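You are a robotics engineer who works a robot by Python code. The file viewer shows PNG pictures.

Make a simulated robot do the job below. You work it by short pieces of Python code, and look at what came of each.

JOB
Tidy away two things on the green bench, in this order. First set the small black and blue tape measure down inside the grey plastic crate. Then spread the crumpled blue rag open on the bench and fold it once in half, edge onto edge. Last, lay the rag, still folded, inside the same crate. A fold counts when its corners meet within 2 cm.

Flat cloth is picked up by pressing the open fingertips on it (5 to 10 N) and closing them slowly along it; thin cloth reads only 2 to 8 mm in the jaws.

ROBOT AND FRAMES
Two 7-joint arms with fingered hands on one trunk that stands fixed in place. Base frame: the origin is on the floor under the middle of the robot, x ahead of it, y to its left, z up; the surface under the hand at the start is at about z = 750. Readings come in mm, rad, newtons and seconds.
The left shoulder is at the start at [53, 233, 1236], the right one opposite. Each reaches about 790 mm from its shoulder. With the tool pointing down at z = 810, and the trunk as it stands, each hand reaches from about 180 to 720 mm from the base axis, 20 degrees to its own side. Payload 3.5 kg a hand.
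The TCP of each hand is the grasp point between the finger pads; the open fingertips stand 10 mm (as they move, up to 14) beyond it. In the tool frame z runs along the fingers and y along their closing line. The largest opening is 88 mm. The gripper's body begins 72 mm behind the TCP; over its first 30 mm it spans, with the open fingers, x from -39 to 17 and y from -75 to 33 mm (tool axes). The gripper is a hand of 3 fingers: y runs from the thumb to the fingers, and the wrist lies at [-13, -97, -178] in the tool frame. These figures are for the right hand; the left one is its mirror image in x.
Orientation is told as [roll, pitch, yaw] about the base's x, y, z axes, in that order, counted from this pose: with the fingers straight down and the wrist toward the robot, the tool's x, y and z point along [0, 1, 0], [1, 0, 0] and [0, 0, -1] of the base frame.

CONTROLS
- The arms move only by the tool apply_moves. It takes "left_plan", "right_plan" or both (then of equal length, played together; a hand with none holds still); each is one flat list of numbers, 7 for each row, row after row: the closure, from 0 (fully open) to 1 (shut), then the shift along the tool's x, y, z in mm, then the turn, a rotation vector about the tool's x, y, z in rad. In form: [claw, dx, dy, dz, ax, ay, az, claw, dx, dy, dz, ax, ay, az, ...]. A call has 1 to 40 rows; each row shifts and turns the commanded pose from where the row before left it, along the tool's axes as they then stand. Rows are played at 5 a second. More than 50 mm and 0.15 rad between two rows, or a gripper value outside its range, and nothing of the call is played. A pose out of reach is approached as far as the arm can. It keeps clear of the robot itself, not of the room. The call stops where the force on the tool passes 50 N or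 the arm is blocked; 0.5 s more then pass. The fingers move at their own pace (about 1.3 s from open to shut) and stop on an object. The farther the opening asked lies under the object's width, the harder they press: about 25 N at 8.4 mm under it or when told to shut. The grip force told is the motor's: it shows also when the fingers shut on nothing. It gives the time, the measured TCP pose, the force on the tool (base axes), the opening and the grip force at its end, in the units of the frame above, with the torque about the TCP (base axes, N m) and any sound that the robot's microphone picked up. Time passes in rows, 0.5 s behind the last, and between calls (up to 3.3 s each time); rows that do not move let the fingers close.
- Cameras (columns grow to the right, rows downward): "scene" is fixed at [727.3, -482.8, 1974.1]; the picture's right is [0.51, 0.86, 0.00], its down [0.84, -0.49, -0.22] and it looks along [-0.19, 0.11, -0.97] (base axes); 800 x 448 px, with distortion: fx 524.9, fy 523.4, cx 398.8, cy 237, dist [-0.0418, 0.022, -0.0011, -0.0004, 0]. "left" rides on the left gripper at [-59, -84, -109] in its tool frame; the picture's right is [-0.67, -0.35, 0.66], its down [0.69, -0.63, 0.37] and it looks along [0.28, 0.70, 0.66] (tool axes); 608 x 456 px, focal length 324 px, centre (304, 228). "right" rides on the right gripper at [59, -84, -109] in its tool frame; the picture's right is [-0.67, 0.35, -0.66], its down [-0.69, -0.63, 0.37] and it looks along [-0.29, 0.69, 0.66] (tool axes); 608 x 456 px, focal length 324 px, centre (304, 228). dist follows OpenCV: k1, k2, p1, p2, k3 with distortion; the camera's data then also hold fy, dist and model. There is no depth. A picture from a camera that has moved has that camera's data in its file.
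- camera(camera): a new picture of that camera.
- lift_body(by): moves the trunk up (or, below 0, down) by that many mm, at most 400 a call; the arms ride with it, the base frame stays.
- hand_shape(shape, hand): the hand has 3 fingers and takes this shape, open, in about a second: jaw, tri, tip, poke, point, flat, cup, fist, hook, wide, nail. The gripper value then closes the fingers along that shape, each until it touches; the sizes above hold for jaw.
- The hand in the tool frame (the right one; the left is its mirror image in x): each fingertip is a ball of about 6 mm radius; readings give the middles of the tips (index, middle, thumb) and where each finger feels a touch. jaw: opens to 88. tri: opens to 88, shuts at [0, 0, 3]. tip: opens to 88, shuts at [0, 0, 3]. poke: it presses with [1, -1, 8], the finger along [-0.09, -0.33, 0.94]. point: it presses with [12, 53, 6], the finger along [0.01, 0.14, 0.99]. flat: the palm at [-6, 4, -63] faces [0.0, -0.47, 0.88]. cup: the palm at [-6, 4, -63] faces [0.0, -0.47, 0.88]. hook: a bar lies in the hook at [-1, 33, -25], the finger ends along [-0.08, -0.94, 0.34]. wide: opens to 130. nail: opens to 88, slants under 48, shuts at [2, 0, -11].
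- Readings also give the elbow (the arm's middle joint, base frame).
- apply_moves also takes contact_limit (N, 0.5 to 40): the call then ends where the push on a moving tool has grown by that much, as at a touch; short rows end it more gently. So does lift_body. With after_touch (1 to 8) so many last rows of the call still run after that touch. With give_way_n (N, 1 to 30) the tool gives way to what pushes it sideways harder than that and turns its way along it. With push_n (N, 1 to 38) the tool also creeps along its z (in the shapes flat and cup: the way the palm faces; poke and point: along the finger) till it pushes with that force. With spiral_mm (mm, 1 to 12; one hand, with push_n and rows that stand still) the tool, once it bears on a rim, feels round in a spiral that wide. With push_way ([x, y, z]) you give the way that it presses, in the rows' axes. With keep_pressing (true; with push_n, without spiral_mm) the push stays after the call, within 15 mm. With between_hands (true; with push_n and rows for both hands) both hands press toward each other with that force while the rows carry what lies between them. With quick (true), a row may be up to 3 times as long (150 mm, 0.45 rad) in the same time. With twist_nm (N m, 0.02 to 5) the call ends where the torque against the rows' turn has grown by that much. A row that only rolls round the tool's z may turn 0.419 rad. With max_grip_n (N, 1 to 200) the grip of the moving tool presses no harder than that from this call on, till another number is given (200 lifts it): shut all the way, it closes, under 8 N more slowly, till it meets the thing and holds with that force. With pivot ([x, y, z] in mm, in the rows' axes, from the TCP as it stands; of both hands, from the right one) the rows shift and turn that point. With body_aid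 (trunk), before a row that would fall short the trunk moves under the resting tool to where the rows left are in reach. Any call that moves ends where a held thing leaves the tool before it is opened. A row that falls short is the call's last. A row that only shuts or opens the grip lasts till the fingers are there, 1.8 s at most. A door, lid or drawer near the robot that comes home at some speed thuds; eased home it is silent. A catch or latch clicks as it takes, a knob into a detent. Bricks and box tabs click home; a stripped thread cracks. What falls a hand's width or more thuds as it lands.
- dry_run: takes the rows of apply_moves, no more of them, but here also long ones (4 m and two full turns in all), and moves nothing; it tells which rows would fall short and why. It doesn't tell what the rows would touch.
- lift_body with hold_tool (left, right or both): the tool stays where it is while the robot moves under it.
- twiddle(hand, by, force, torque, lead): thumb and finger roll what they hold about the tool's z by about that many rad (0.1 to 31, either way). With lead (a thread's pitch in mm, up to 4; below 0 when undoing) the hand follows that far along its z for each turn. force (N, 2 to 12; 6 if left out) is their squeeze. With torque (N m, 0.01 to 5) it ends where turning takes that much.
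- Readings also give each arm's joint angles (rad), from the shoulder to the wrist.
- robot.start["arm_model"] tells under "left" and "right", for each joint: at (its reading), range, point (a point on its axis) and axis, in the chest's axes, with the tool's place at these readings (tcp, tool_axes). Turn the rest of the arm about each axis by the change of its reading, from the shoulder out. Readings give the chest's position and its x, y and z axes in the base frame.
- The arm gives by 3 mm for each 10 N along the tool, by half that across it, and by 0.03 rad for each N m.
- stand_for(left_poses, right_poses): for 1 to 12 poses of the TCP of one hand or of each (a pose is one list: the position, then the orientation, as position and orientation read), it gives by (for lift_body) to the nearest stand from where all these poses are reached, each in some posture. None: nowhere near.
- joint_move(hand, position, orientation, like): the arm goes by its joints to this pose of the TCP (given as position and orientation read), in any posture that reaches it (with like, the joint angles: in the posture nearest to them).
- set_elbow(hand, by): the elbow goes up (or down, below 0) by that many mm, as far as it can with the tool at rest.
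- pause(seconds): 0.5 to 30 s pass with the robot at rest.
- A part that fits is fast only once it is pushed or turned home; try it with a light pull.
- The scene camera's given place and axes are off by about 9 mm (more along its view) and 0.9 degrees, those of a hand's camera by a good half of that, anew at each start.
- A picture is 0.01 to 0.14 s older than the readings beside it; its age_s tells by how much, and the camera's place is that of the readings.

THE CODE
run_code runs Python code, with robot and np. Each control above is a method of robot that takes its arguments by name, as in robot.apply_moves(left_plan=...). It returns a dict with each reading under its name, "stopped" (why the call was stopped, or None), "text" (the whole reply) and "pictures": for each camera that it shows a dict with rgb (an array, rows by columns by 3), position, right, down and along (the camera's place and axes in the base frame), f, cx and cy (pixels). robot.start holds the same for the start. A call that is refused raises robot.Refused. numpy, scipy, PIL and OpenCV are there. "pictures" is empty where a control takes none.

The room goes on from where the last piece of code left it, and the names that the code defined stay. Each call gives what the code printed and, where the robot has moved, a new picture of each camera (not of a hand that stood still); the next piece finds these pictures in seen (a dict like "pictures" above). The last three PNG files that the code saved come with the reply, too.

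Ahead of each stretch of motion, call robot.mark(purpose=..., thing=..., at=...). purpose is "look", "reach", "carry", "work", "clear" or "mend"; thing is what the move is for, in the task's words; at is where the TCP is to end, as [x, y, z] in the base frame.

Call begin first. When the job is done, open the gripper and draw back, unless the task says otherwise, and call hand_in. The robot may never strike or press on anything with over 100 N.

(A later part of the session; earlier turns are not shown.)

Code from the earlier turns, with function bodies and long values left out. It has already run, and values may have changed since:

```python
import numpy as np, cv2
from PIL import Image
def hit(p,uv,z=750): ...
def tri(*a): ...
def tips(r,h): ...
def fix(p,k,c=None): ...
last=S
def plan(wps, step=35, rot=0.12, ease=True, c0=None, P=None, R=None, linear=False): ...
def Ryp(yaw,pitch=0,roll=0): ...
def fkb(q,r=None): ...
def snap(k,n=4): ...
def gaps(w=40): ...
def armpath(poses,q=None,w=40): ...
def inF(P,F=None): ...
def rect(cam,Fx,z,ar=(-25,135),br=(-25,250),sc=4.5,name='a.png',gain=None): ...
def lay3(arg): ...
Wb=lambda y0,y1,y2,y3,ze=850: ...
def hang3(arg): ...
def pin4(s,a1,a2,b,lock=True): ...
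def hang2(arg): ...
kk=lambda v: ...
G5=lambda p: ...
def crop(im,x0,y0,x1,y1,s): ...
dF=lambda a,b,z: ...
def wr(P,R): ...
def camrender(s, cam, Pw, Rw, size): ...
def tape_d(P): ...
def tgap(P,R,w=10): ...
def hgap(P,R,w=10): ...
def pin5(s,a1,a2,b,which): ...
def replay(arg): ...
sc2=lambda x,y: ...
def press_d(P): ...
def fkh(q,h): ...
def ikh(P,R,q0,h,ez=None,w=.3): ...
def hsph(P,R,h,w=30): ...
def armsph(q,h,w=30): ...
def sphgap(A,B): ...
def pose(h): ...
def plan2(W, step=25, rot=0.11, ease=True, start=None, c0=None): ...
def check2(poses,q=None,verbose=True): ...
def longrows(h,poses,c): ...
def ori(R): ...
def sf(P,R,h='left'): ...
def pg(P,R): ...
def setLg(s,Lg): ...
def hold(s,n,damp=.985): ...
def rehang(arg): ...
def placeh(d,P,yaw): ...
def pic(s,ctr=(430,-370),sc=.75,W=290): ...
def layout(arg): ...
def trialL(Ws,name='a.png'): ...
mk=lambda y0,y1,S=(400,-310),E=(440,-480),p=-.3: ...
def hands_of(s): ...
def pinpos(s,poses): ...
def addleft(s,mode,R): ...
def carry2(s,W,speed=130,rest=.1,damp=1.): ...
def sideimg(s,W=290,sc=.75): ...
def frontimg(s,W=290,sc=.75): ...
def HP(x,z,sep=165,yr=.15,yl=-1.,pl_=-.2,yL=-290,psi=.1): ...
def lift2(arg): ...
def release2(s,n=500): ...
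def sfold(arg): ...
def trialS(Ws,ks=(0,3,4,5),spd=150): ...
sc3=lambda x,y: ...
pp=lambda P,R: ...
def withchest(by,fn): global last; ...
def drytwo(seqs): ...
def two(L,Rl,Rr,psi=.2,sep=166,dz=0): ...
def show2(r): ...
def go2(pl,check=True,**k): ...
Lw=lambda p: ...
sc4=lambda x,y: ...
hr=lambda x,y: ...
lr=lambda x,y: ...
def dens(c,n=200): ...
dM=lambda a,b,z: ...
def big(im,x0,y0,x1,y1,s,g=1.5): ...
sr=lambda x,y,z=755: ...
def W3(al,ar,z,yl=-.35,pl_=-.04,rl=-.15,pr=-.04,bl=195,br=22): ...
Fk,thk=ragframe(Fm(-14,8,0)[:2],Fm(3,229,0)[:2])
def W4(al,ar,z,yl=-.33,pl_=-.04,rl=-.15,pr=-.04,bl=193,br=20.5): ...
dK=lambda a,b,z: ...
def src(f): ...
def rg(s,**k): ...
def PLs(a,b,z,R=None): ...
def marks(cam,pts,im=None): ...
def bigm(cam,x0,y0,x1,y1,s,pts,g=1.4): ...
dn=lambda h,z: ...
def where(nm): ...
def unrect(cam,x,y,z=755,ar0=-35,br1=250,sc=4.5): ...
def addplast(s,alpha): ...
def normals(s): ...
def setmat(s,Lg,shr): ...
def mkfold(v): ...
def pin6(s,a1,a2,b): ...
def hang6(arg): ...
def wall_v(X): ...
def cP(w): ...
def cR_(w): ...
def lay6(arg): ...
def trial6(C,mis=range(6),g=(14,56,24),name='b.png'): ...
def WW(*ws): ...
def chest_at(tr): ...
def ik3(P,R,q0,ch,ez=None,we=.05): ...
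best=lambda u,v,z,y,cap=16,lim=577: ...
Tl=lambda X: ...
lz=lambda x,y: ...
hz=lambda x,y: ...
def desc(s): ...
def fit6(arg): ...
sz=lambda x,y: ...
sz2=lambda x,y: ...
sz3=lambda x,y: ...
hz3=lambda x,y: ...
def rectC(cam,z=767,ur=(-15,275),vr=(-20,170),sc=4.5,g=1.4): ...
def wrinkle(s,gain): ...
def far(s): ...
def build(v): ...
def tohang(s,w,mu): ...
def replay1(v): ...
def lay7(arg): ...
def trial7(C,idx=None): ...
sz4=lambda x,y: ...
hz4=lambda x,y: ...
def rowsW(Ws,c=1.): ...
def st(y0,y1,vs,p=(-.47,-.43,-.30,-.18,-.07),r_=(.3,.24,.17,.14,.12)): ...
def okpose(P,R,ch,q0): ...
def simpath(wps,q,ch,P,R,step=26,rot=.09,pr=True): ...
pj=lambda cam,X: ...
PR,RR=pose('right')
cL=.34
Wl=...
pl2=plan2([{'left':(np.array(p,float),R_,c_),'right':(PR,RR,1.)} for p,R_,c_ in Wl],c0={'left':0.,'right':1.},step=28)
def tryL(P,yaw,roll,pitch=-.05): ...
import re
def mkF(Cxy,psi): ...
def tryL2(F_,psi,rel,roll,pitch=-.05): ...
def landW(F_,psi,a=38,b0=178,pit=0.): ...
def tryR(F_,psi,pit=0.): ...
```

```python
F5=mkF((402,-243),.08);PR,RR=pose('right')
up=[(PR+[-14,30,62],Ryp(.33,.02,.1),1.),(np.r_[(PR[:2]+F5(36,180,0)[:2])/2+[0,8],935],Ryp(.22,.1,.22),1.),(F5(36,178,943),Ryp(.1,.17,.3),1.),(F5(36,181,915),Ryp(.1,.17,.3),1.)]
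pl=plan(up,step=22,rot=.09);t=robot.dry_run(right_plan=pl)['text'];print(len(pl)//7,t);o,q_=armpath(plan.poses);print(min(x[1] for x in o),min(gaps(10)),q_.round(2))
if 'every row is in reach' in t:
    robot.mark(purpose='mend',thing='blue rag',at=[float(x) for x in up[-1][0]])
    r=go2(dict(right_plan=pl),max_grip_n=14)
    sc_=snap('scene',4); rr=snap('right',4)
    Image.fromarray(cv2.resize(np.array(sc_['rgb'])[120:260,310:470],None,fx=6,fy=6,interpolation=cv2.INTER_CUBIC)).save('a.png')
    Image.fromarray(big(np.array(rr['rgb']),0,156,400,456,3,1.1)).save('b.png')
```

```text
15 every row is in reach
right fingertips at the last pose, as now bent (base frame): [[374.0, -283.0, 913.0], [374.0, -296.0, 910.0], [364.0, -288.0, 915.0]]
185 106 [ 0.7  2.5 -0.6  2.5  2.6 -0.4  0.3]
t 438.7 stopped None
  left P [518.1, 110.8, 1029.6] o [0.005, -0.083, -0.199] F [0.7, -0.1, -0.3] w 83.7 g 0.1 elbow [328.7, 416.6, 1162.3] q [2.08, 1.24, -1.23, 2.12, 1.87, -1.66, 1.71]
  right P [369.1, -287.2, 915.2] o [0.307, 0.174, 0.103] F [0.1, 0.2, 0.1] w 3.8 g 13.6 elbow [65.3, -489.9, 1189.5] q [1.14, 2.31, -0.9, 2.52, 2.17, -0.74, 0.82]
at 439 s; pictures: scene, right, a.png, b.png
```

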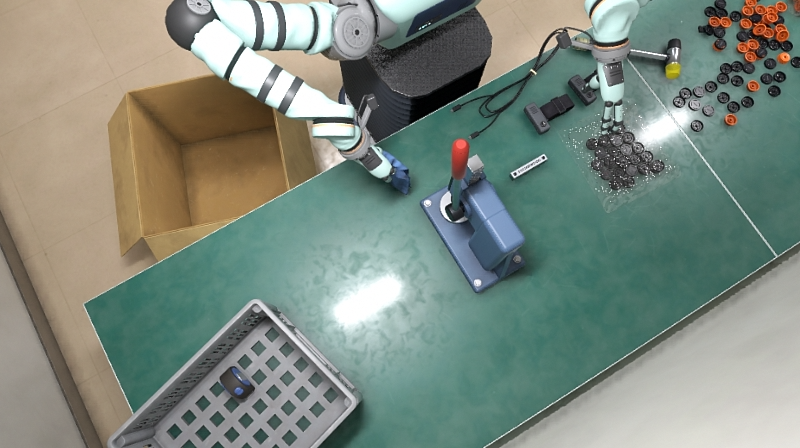

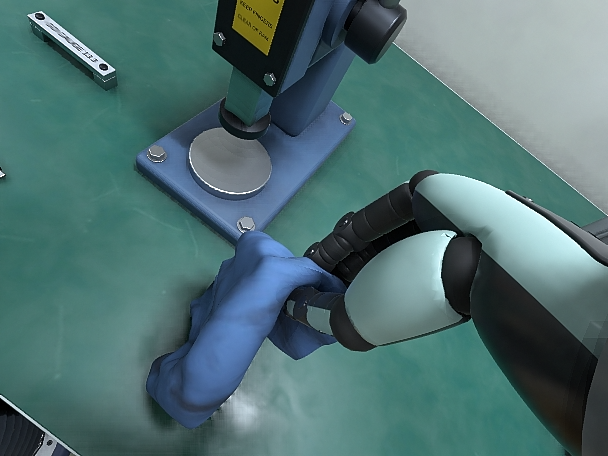

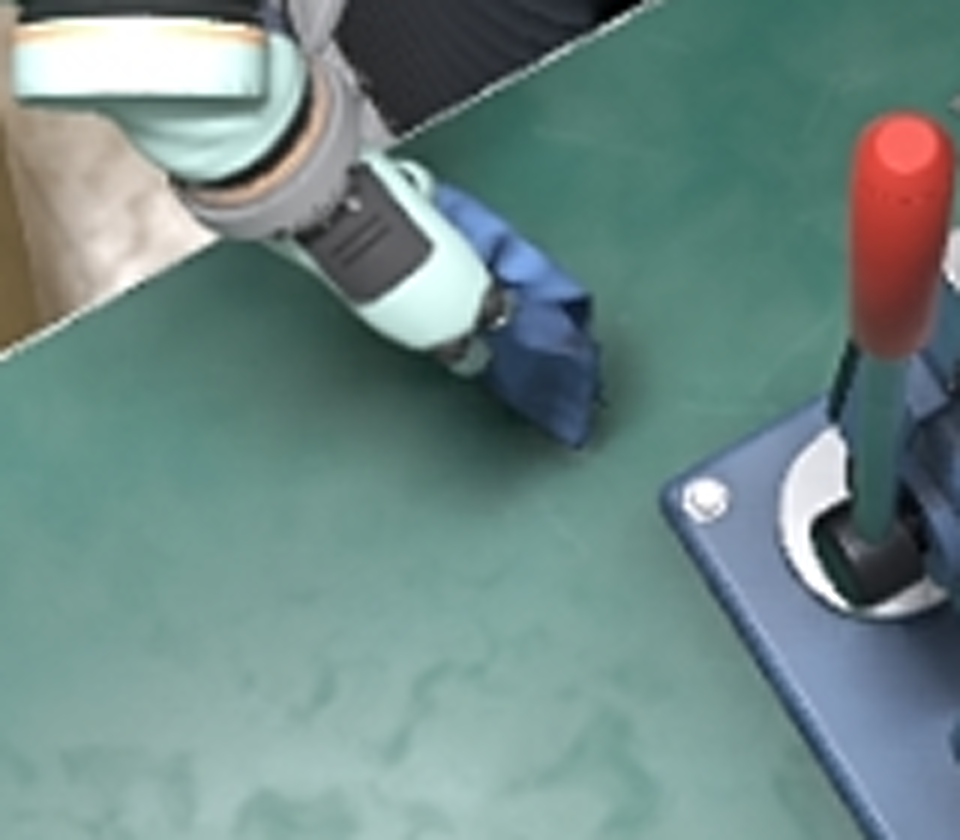

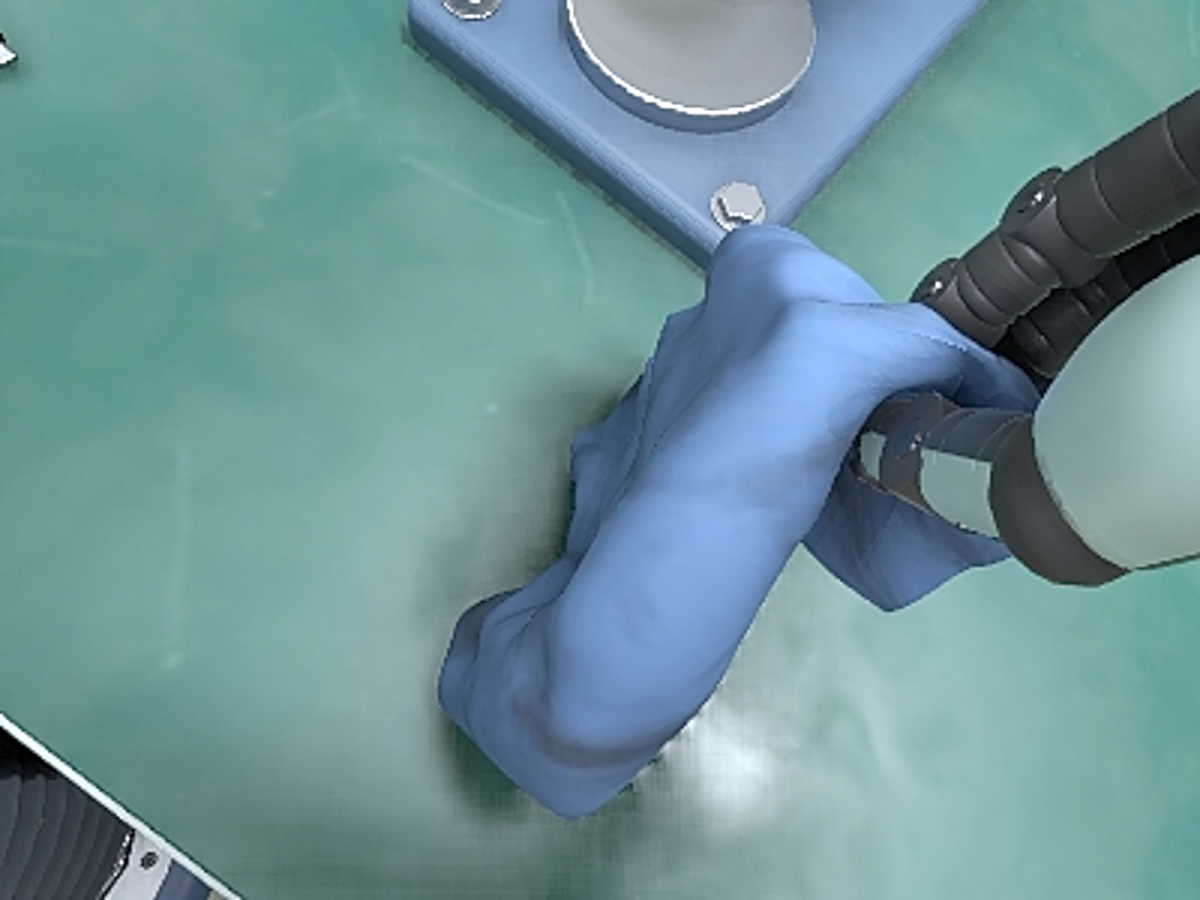

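```python
for nm,(x,y) in [('creasebottom',(575,820)),('bulge',(440,685)),('k1',(480,600)),('k2',(572,440)),('k3',(668,316)),('sh',(490,790))]:
    px=(x/3,156+y/3);print(nm,[ np.round(inF(hit(rr,px,z),F5)).tolist() for z in (752,770,790,820)])
for nm,(x,y) in [('s1',(440,187)),('s2',(592,298)),('s3',(603,400)),('s4',(582,447))]:
    px=(310+x/6,120+y/6);print(nm,[ np.round(inF(hit(sc_,px,z),F5)).tolist() for z in (752,790,850,900)])
print(inF(rr['position'],F5),inF(last['right_position'],F5))
ll=snap('left',2);Image.fromarray(np.array(ll['rgb'])).save('a.png');print(pj(ll,F5(50,220,770)))
```

```text
creasebottom [[103.0, 177.0, 752.0], [102.0, 178.0, 770.0], [102.0, 180.0, 790.0], [101.0, 183.0, 820.0]]
bulge [[94.0, 224.0, 752.0], [94.0, 223.0, 770.0], [94.0, 222.0, 790.0], [94.0, 220.0, 820.0]]
k1 [[73.0, 229.0, 752.0], [74.0, 228.0, 770.0], [76.0, 226.0, 790.0], [78.0, 224.0, 820.0]]
k2 [[26.0, 235.0, 752.0], [30.0, 234.0, 770.0], [35.0, 232.0, 790.0], [42.0, 229.0, 820.0]]
k3 [[-22.0, 235.0, 752.0], [-15.0, 234.0, 770.0], [-7.0, 232.0, 790.0], [5.0, 229.0, 820.0]]
sh [[106.0, 199.0, 752.0], [106.0, 199.0, 770.0], [105.0, 200.0, 790.0], [104.0, 200.0, 820.0]]
s1 [[122.0, 232.0, 752.0], [108.0, 223.0, 790.0], [87.0, 210.0, 850.0], [70.0, 199.0, 900.0]]
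s2 [[45.0, 255.0, 752.0], [34.0, 246.0, 790.0], [17.0, 231.0, 850.0], [3.0, 219.0, 900.0]]
s3 [[7.0, 233.0, 752.0], [-3.0, 224.0, 790.0], [-18.0, 211.0, 850.0], [-31.0, 200.0, 900.0]]
s4 [[-5.0, 214.0, 752.0], [-14.0, 206.0, 790.0], [-29.0, 194.0, 850.0], [-41.0, 183.0, 900.0]]
[  97.3  206.4 1051.5] [ 36.3 182.6 915.2]
(np.float64(1518.224239625099), np.float64(29.413997480901912))
at 439 s; pictures: a.png
```

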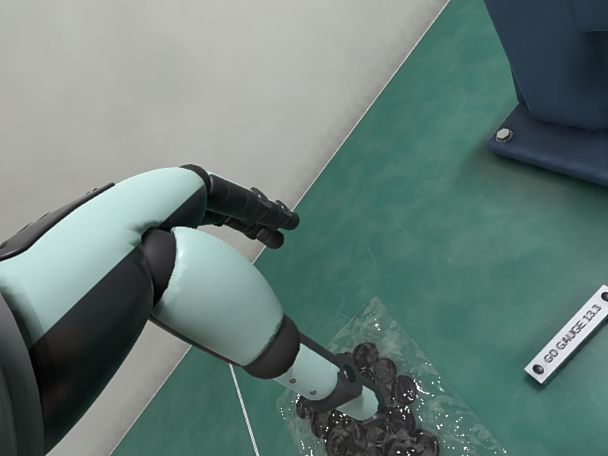

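```python
PR,RR=pose('right');q=np.array(last['right_joint angles']);sh=fkb(q)[2][1];print(sh.round(),wr(PR,RR))
for b0 in (185,200):
  for yaw,pit,ro in ((.1,.25,.35),(.1,.25,.45),(.2,.2,.4),(.2,.3,.4),(.3,.15,.4),(.3,.25,.35),(.15,.35,.3)):
    Wd=[(F5(34,(b0+182)/2,945),Ryp((yaw+.1)/2,(pit+.17)/2,(ro+.3)/2),1.),(F5(34,b0,960),Ryp(yaw,pit,ro),1.),(F5(34,b0-8,938),Ryp(yaw,pit,ro),1.),(F5(34,b0-20,912),Ryp(yaw*.8,pit*.9,ro*.9),1.),(F5(34,b0-40,880),Ryp(yaw*.6,pit*.7,ro*.7),1.),(F5(34,b0-68,846),Ryp(.1,pit*.4,ro*.55),1.),(F5(34,b0-100,816),Ryp(.08,.03,.14),1.),(F5(34,b0-128,798),Ryp(.08,0,.1),1.)]
    pl=plan(Wd,step=16,rot=.08);t=robot.dry_run(right_plan=pl)['text'];o,q_=armpath(plan.poses)
    print(b0,(yaw,pit,ro),round(wr(*Wd[1][:2])),'ok' if 'every row' in t else t[28:110],min(x[1] for x in o),min(gaps(10)),q_.round(2))
```

```text
[ 115. -235. 1034.] 239.05420604104393
185 (0.1, 0.25, 0.35) 268 ok 172 102 [ 1.   2.2 -1.4  2.3  1.  -0.2  1. ]
185 (0.1, 0.25, 0.45) 273 ok 181 105 [ 1.1  2.2 -1.5  2.3  1.1 -0.2  1. ]
185 (0.2, 0.2, 0.4) 273 ok 179 101 [ 1.1  2.2 -1.5  2.3  1.1 -0.2  1. ]
185 (0.2, 0.3, 0.4) 287 ok 164 99 [ 1.1  2.2 -1.5  2.3  1.1 -0.2  0.9]
185 (0.3, 0.15, 0.4) 276 ok 183 98 [ 1.1  2.2 -1.5  2.3  1.1 -0.2  1. ]
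185 (0.3, 0.25, 0.35) 285 ok 162 93 [ 1.1  2.2 -1.5  2.3  1.1 -0.2  0.9]
185 (0.15, 0.35, 0.3) 285 ok 147 95 [ 1.1  2.2 -1.5  2.3  1.1 -0.2  1. ]
200 (0.1, 0.25, 0.35) 261 ok 163 91 [ 0.9  2.2 -1.3  2.4  0.8 -0.2  1.3]
200 (0.1, 0.25, 0.45) 265 ok 173 95 [ 1.1  2.2 -1.4  2.4  0.9 -0.3  1.2]
200 (0.2, 0.2, 0.4) 264 ok 171 90 [ 1.   2.2 -1.4  2.4  0.9 -0.3  1.2]
200 (0.2, 0.3, 0.4) 279 ok 155 87 [ 1.1  2.2 -1.5  2.4  0.9 -0.3  1.1]
200 (0.3, 0.15, 0.4) 267 ok 175 87 [ 1.   2.2 -1.4  2.4  0.9 -0.3  1.2]
200 (0.3, 0.25, 0.35) 277 ok 153 82 [ 1.1  2.2 -1.5  2.4  0.9 -0.3  1.1]
200 (0.15, 0.35, 0.3) 278 ok 139 83 [ 1.1  2.2 -1.4  2.4  0.9 -0.3  1.2]
at 439 s; pictures: scene
```

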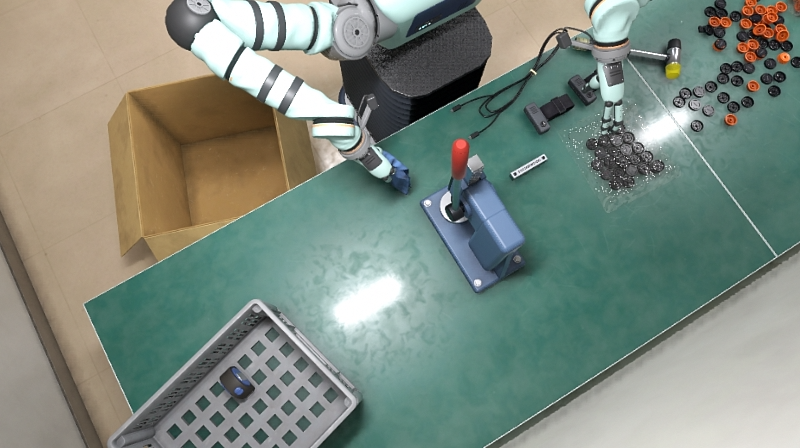

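```python
Wd=[(F5(37,190,950),Ryp(.13,.2,.3),1.),(F5(38,212,966),Ryp(.15,.2,.3),1.)]
pl=plan(Wd,step=16,rot=.08);o,q_=armpath(plan.poses);print(min(x[1] for x in o),min(gaps(10)),q_.round(2))
r=go2(dict(right_plan=pl),max_grip_n=14)
robot.pause(seconds=.8)
sc_=snap('scene',4); rr=snap('right',4)
Image.fromarray(cv2.resize(np.array(sc_['rgb'])[120:260,310:470],None,fx=6,fy=6,interpolation=cv2.INTER_CUBIC)).save('a.png')
Image.fromarray(big(np.array(rr['rgb']),0,156,400,456,3,1.1)).save('b.png')
```

```text
162 83 [ 1.   2.4 -0.5  2.5  2.5 -0.8  0.8]
t 440.7 stopped None
  left P [519.4, 110.9, 1030.6] o [0.005, -0.081, -0.199] F [0.4, 0.3, 0.0] w 83.7 g 0.1 elbow [328.7, 416.6, 1162.3] q [2.08, 1.24, -1.23, 2.12, 1.87, -1.66, 1.71]
  right P [365.1, -259.4, 967.2] o [0.298, 0.198, 0.149] F [-0.6, -0.7, 0.1] w 3.8 g 13.9 elbow [73.8, -492.7, 1193.2] q [1.18, 2.27, -0.65, 2.48, 2.4, -0.99, 0.94]
at 443 s; pictures: scene, right, a.png, b.png
```

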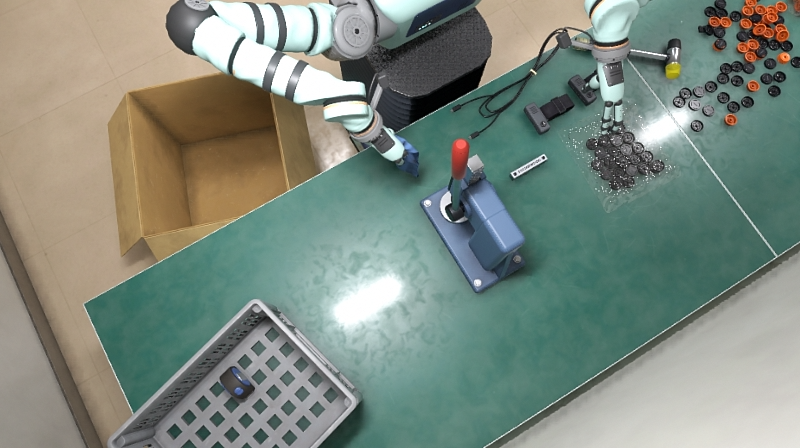

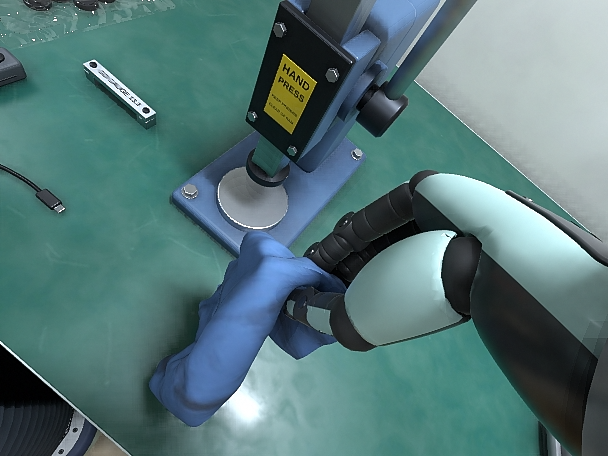

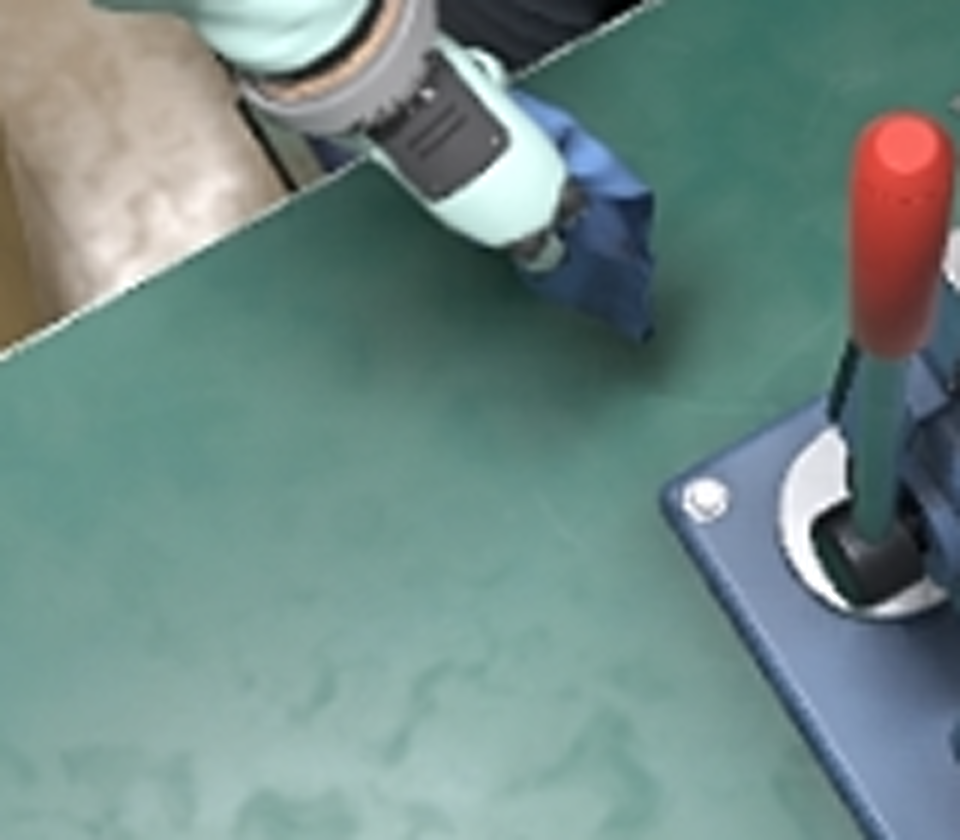

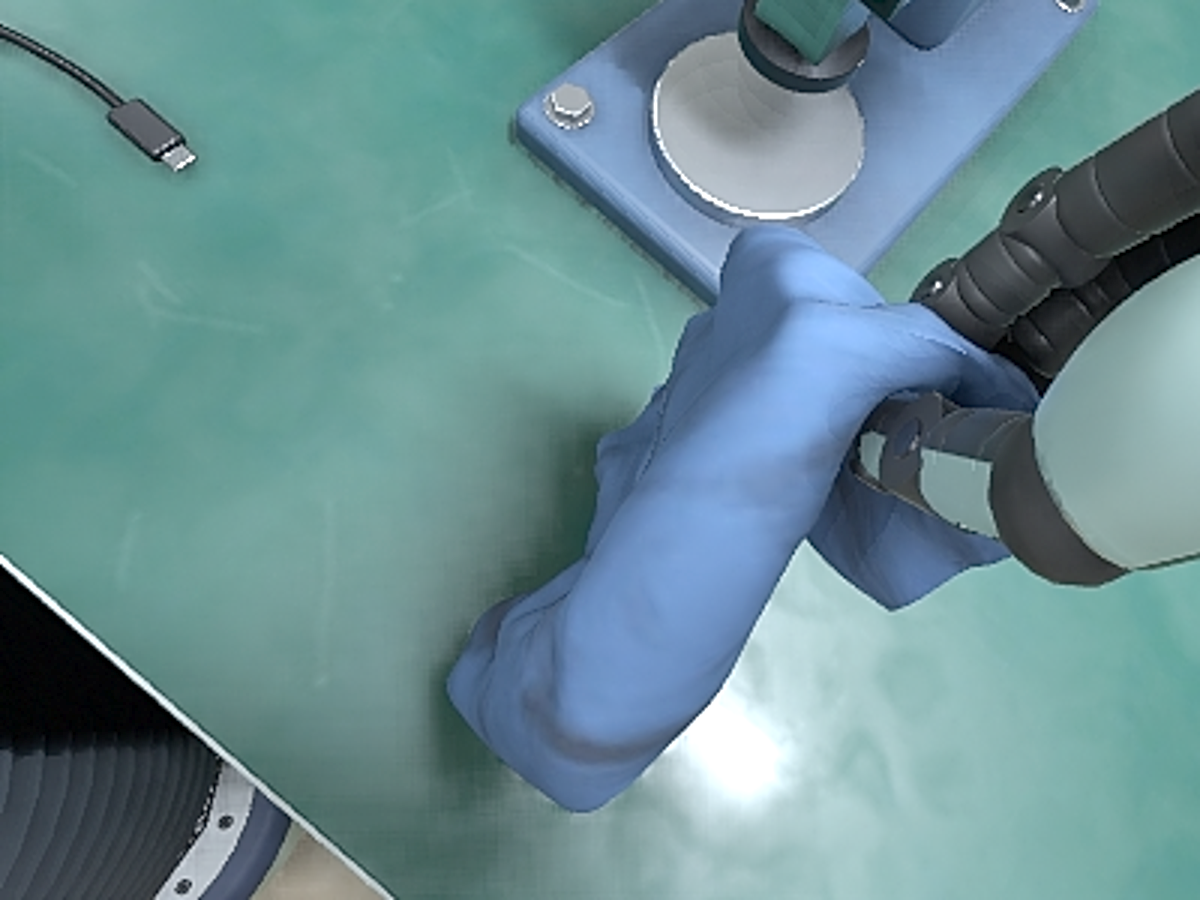

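```python
Wd=[(F5(37,203,921),Ryp(.12,.2,.3),1.),(F5(37,187,897),Ryp(.1,.18,.28),1.),(F5(36,161,869),Ryp(.09,.14,.23),1.),(F5(35,129,840),Ryp(.08,.08,.17),1.),(F5(34,96,815),Ryp(.08,.03,.12),1.),(F5(33,68,798),Ryp(.08,0,.1),1.)]
pl=plan(Wd,step=15,rot=.08);o,q_=armpath(plan.poses);print(len(pl)//7,min(x[1] for x in o),min(gaps(10)),q_.round(2))
robot.mark(purpose='mend',thing='blue rag',at=[float(x) for x in Wd[-1][0]])
r=go2(dict(right_plan=pl),max_grip_n=14)
sc_=snap('scene',6); rr=snap('right',4)
i1=rect(sc_,F5,754,ar=(-35,145),br=(-5,275),sc=4.2,name=None);i2=rect(rr,F5,754,ar=(-35,145),br=(-5,275),sc=4.2,name=None)
Image.fromarray(np.vstack([i1,i2])).save('a.png')
Image.fromarray(big(np.array(rr['rgb']),0,30,400,456,3,1.1)).save('b.png')
```

```text
17 164 84 [ 0.7  2.2 -1.1  2.4  0.5 -0.2  1.6]
t 446.5 stopped None
  left P [519.3, 110.8, 1030.7] o [0.005, -0.081, -0.199] F [-0.4, 0.7, 0.6] w 83.7 g 0.1 elbow [328.7, 416.6, 1162.3] q [2.08, 1.24, -1.23, 2.12, 1.87, -1.66, 1.71]
  right P [382.2, -400.8, 797.4] o [0.097, 0.0, 0.08] F [-1.2, 0.3, 0.1] w 3.8 g 14.1 elbow [98.0, -498.9, 1181.1] q [0.85, 2.24, -1.26, 2.39, 0.72, -0.22, 1.36]
at 447 s; pictures: scene, right, a.png, b.png
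```

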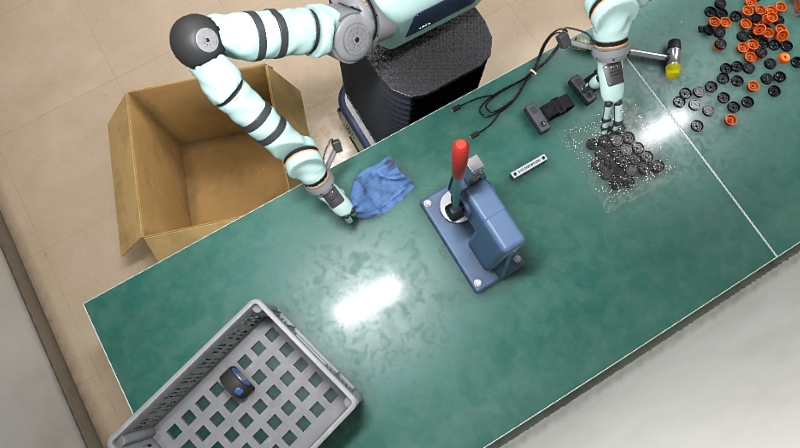

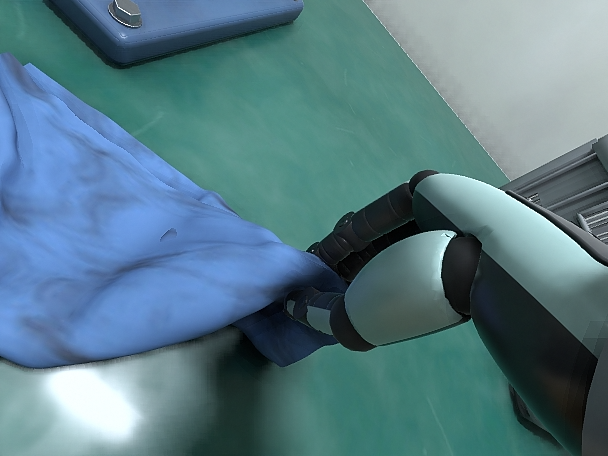

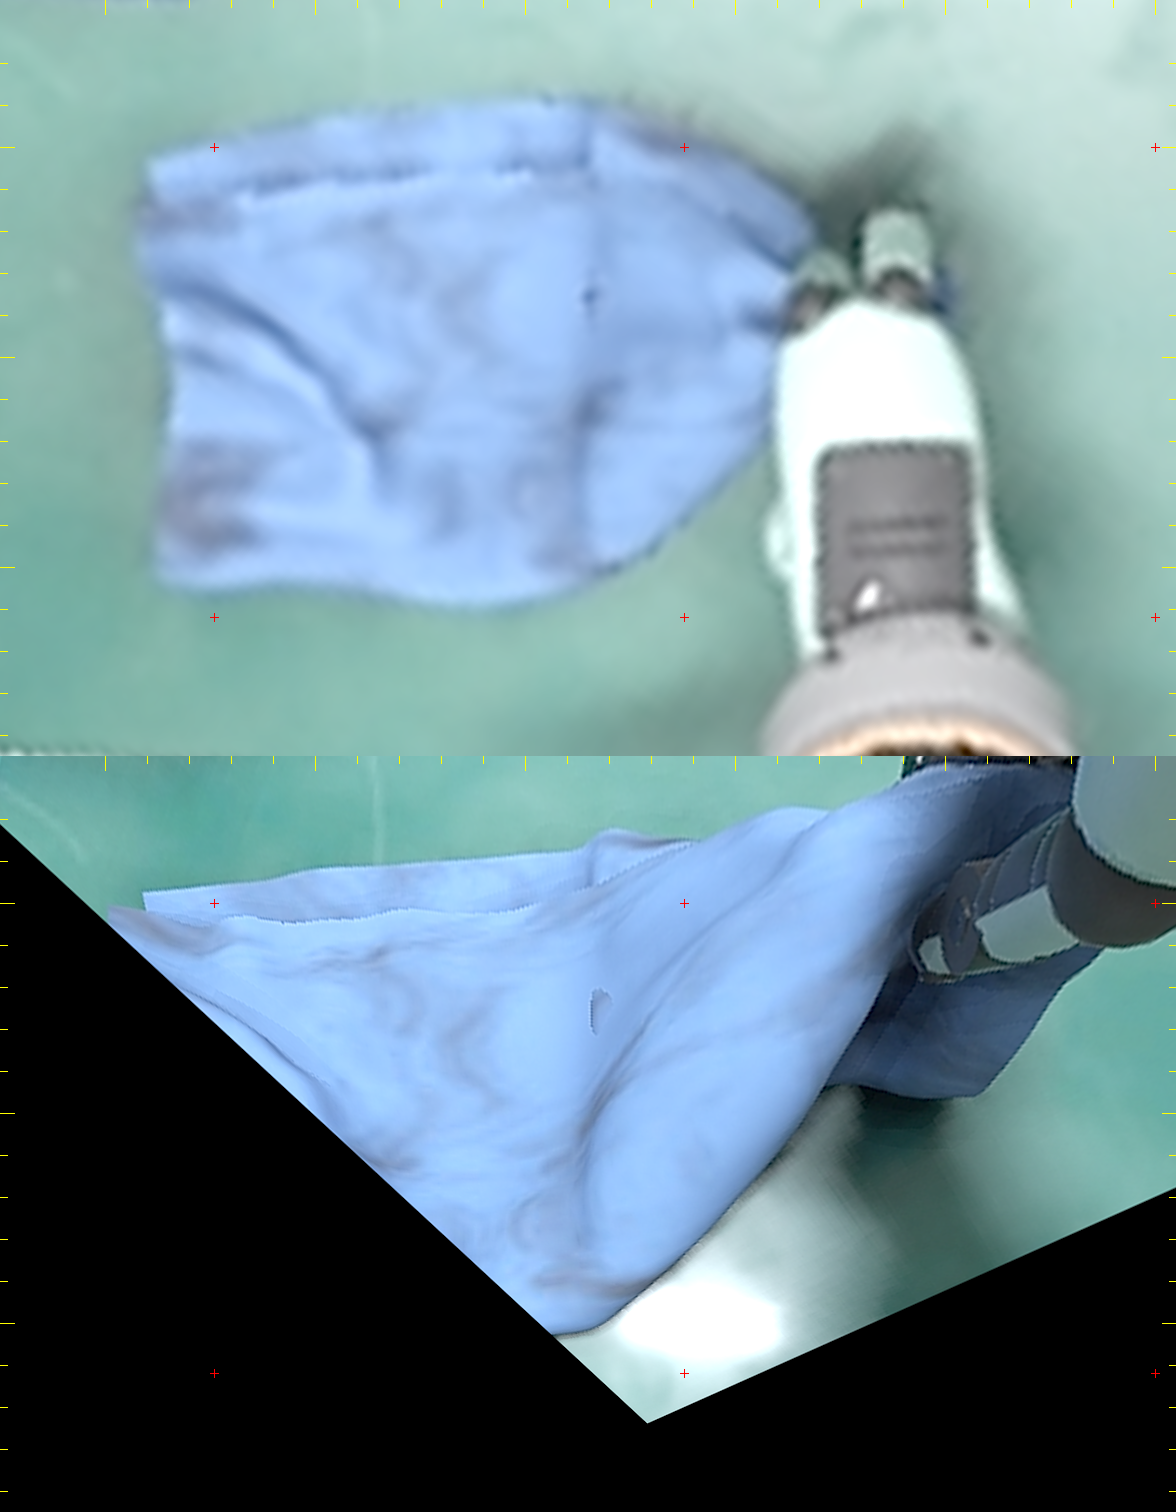

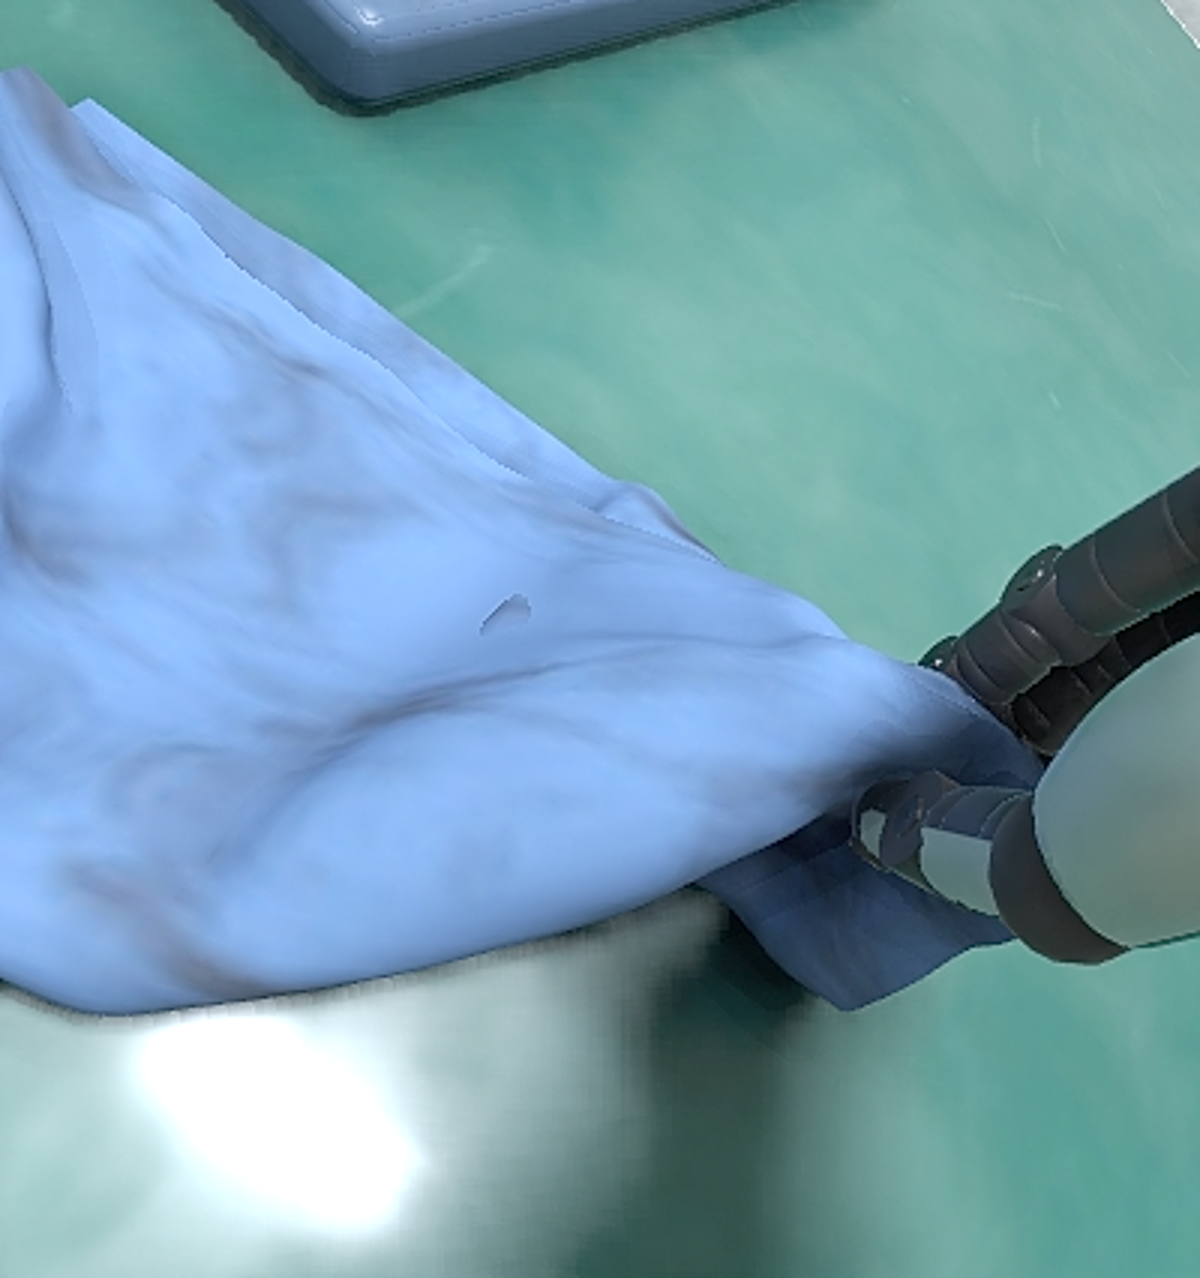

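```python
PL,RL=pose('left');PR,RR=pose('right')
cL=.27;RC=Ryp(-.30,-.055,-.17);PH=F5(38,208,797)
Wl=[((440,-20,1025),Ryp(-.42,-.06,0),.1),((382,-110,1005),Ryp(-.42,-.06,0),.2),((362,-170,950),Ryp(-.38,-.04,-.08),cL),((356,-235,868),Ryp(-.32,-.05,-.15),cL),(PH,RC,cL)]
W_all=Wl+[(F5(38,208,758),RC,cL),(F5(38,208,758)-RC[:,1]*[1,1,0]*25,RC,cL)]
pl2=plan2([{'left':(np.array(p,float),R_,c_),'right':(PR,RR,1.)} for p,R_,c_ in W_all],c0={'left':0.,'right':1.},step=28)
o,qq=check2(plan2.poses)
print(len(pl2['left_plan'])//7);print(robot.dry_run(left_plan=pl2['left_plan'])['text'])
```

```text
ik,Lpress,Robst,LR [(0, 199, 150, 358), (0, 188, 150, 335), (0, 168, 150, 312), (0, 144, 150, 289), (0, 121, 150, 267), (0, 98, 150, 244), (0, 79, 150, 219), (0, 66, 150, 193), (0, 57, 150, 167), (0, 55, 150, 143), (0, 56, 150, 124), (0, 61, 150, 105), (0, 66, 150, 90), (0, 68, 150, 78), (0, 70, 150, 71), (0, 74, 150, 69), (0, 78, 150, 73), (0, 73, 150, 74), (0, 55, 150, 53), (0, 43, 150, 43), (0, 33, 150, 48), (0, 37, 150, 56), (0, 52, 150, 67)] 
 elbows {'left': [362.0, 52.0, 1050.0], 'right': [101.0, -498.0, 1183.0]} {'left': [2.06, -0.14, -1.69, 1.58, 1.29, -1.5, 2.61], 'right': [0.85, 2.23, -1.27, 2.37, 0.72, -0.21, 1.36]}
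23
every row is in reach
left fingertips at the last pose, as now bent (base frame): [[388.0, -276.0, 761.0], [392.0, -262.0, 756.0], [294.0, -242.0, 755.0]]
at 447 s; pictures: scene
```

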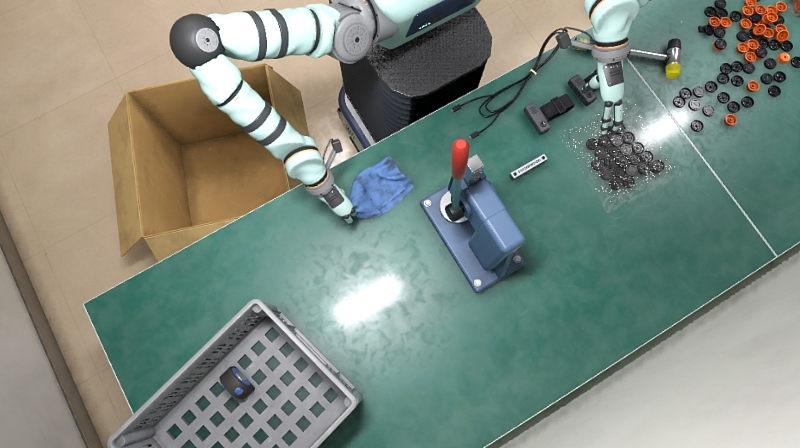

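```python
robot.mark(purpose='mend',thing='blue rag',at=[float(x) for x in PH])
pl=plan2([{'left':(np.array(p,float),R_,c_)} for p,R_,c_ in Wl],c0={'left':0.},step=28)
r=go2(pl,max_grip_n=14)
l1=snap('left',4);r1=snap('right',4);s1=snap('scene',4)
print([inF(t_,F5).tolist() for t_ in tips(last,'left')],last['left_fingertips'])
Image.fromarray(big(np.array(l1['rgb']),208,100,608,456,3,1.2)).save('a.png')
i1=rect(l1,F5,754,ar=(-35,125),br=(110,275),sc=6,name=None);Image.fromarray(i1).save('b.png')
```

```text
t 451.3 stopped None
  left P [365.0, -263.4, 797.6] o [-0.177, -0.054, -0.3] F [0.5, -0.3, -0.9] w 62.9 g 0.1 elbow [372.9, 71.2, 1035.1] q [1.95, -0.07, -1.5, 1.57, 1.3, -1.64, 2.45]
  right P [382.0, -401.2, 797.4] o [0.097, 0.002, 0.078] F [-1.5, -0.3, 0.7] w 3.8 g 13.4 elbow [95.5, -499.1, 1186.1] q [0.85, 2.24, -1.26, 2.39, 0.72, -0.23, 1.36]
[[5.4, 187.1, 797.1], [-0.0, 199.5, 795.0], [74.8, 220.4, 793.4]] [[-5.3, 37.9, 3.5], [8.4, 38.2, 3.2], [-0.3, -39.0, 2.2]]
at 451 s; pictures: scene, left, a.png, b.png
```

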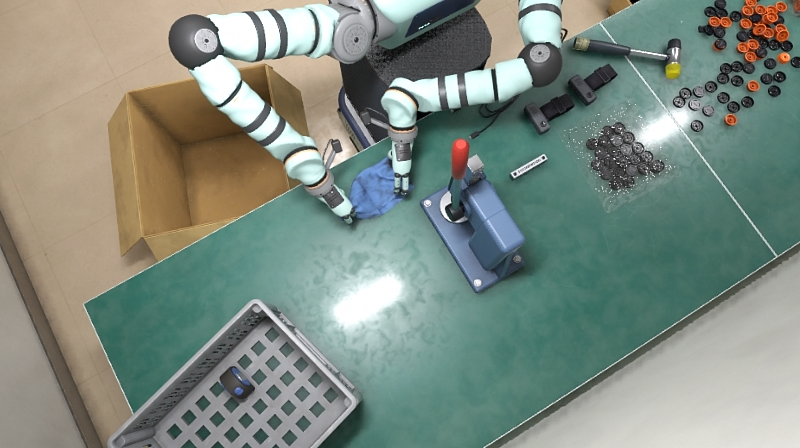

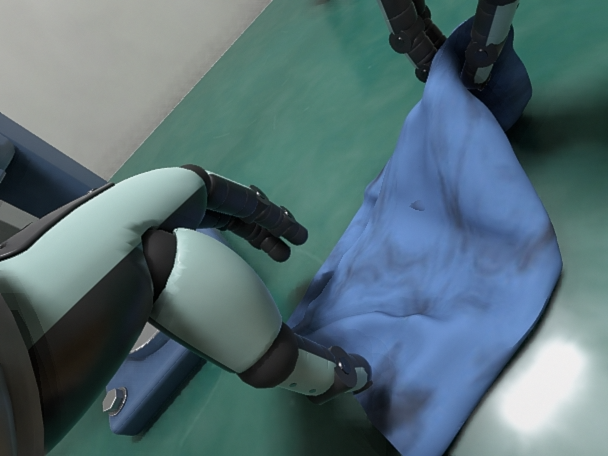

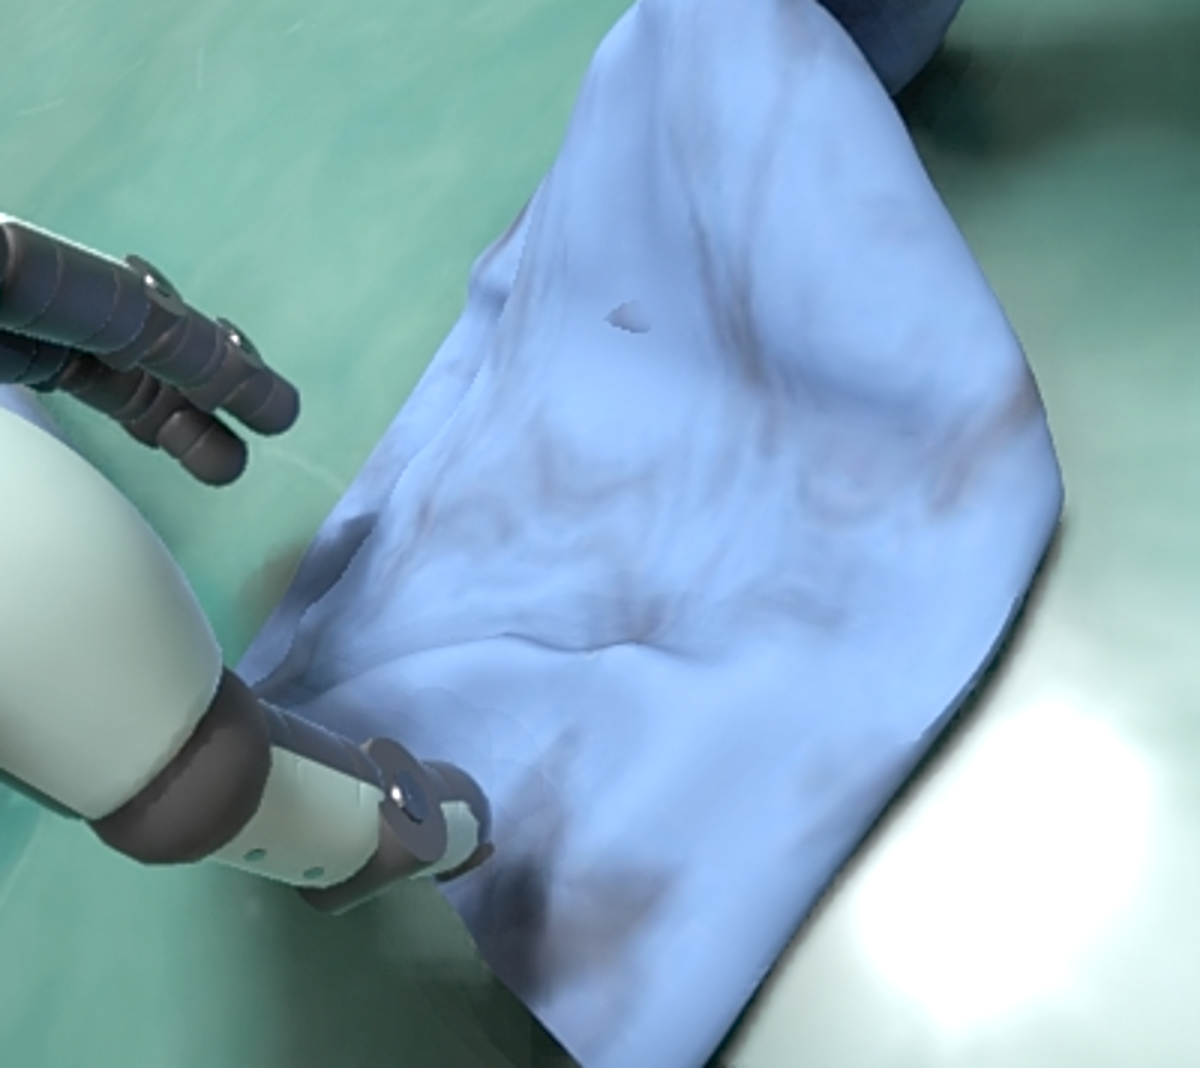

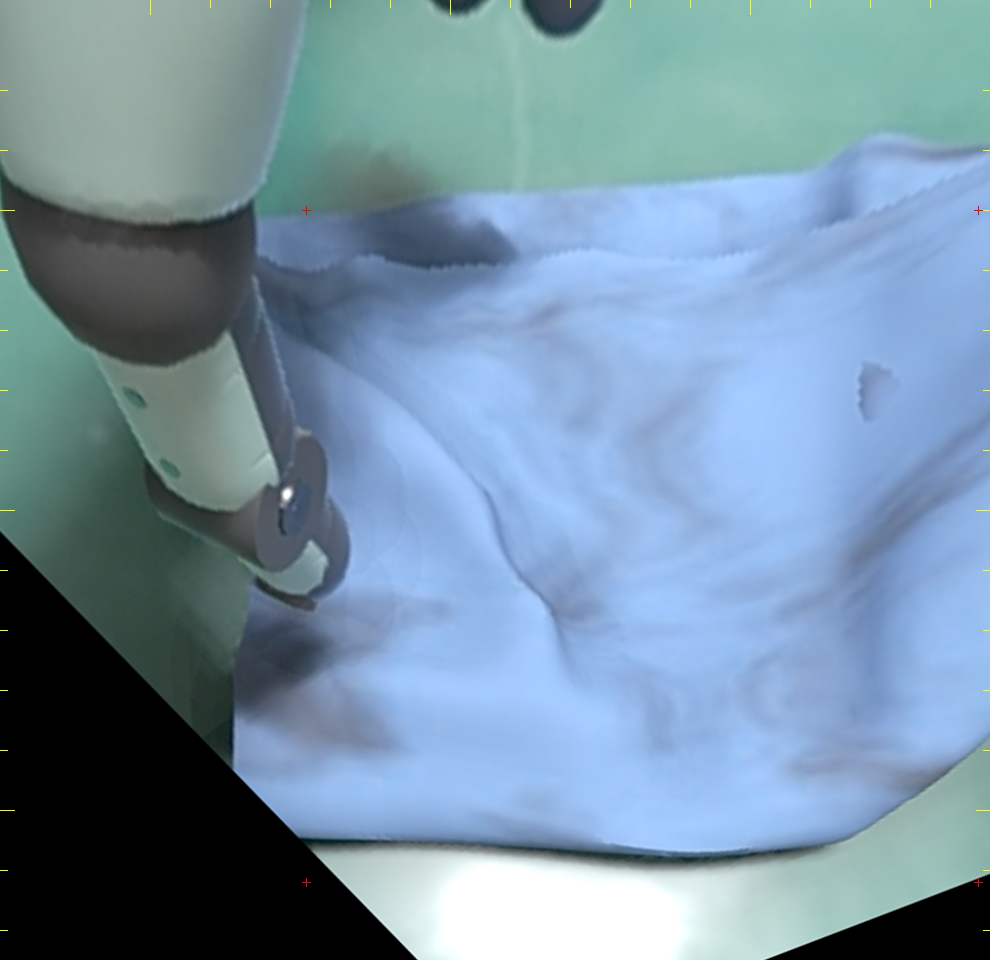

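```python
src(fix);src(marks)
def mk(cam,Ps,box,s,g=1.2,rad=6):
    im=np.ascontiguousarray(big(np.array(cam['rgb']),*box,s,g))
    for X in Ps:
        u,v=pj(cam,X);d=(np.array(X)-cam['position'])@np.array(cam['along']);c_=(int(round((u+.5-box[0])*s)),int(round((v+.5-box[1])*s)))
        cv2.drawMarker(im,c_,(255,0,0),cv2.MARKER_CROSS,8,1)
        if rad: cv2.circle(im,c_,int(rad*cam['f']/d*s),(255,255,0),1)
    return im
T=tips(last,'left');Ps=list(T)+[np.r_[t_[:2],759] for t_ in T]
Image.fromarray(np.hstack([mk(l1,Ps,(250,200,410,420),4),mk(r1,Ps,(0,0,160,220),4)])).save('a.png')
print(inF(l1['position'],F5),inF(r1['position'],F5))
# the small lower-layer patch that shows through, seen by three cameras
print([(inF(X,F5),e) for X,e in [tri((l1,(208+628/3,100+317/3)),(r1,(169.5,235)))]])
for z in (751,753,755): print(z,'L edge',[inF(hit(l1,pj(l1,F5(a_,b_,754)),z),F5).tolist() for a_,b_ in ((-2.5,200),)],'R edge',[inF(hit(r1,pj(r1,F5(a_,b_,754)),z),F5).tolist() for a_,b_ in ((-8.3,200),)])
```

```text
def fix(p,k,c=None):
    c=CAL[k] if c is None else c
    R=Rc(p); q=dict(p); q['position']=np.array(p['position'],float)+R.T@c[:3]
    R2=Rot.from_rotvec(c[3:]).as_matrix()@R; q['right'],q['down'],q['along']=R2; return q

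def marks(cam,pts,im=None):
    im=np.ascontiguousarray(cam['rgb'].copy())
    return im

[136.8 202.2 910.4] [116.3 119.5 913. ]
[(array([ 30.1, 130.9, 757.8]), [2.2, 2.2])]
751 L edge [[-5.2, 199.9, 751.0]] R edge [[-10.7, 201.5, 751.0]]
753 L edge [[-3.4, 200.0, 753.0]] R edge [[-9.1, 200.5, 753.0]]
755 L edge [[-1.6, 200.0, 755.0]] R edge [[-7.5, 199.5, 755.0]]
at 451 s; pictures: a.png
```

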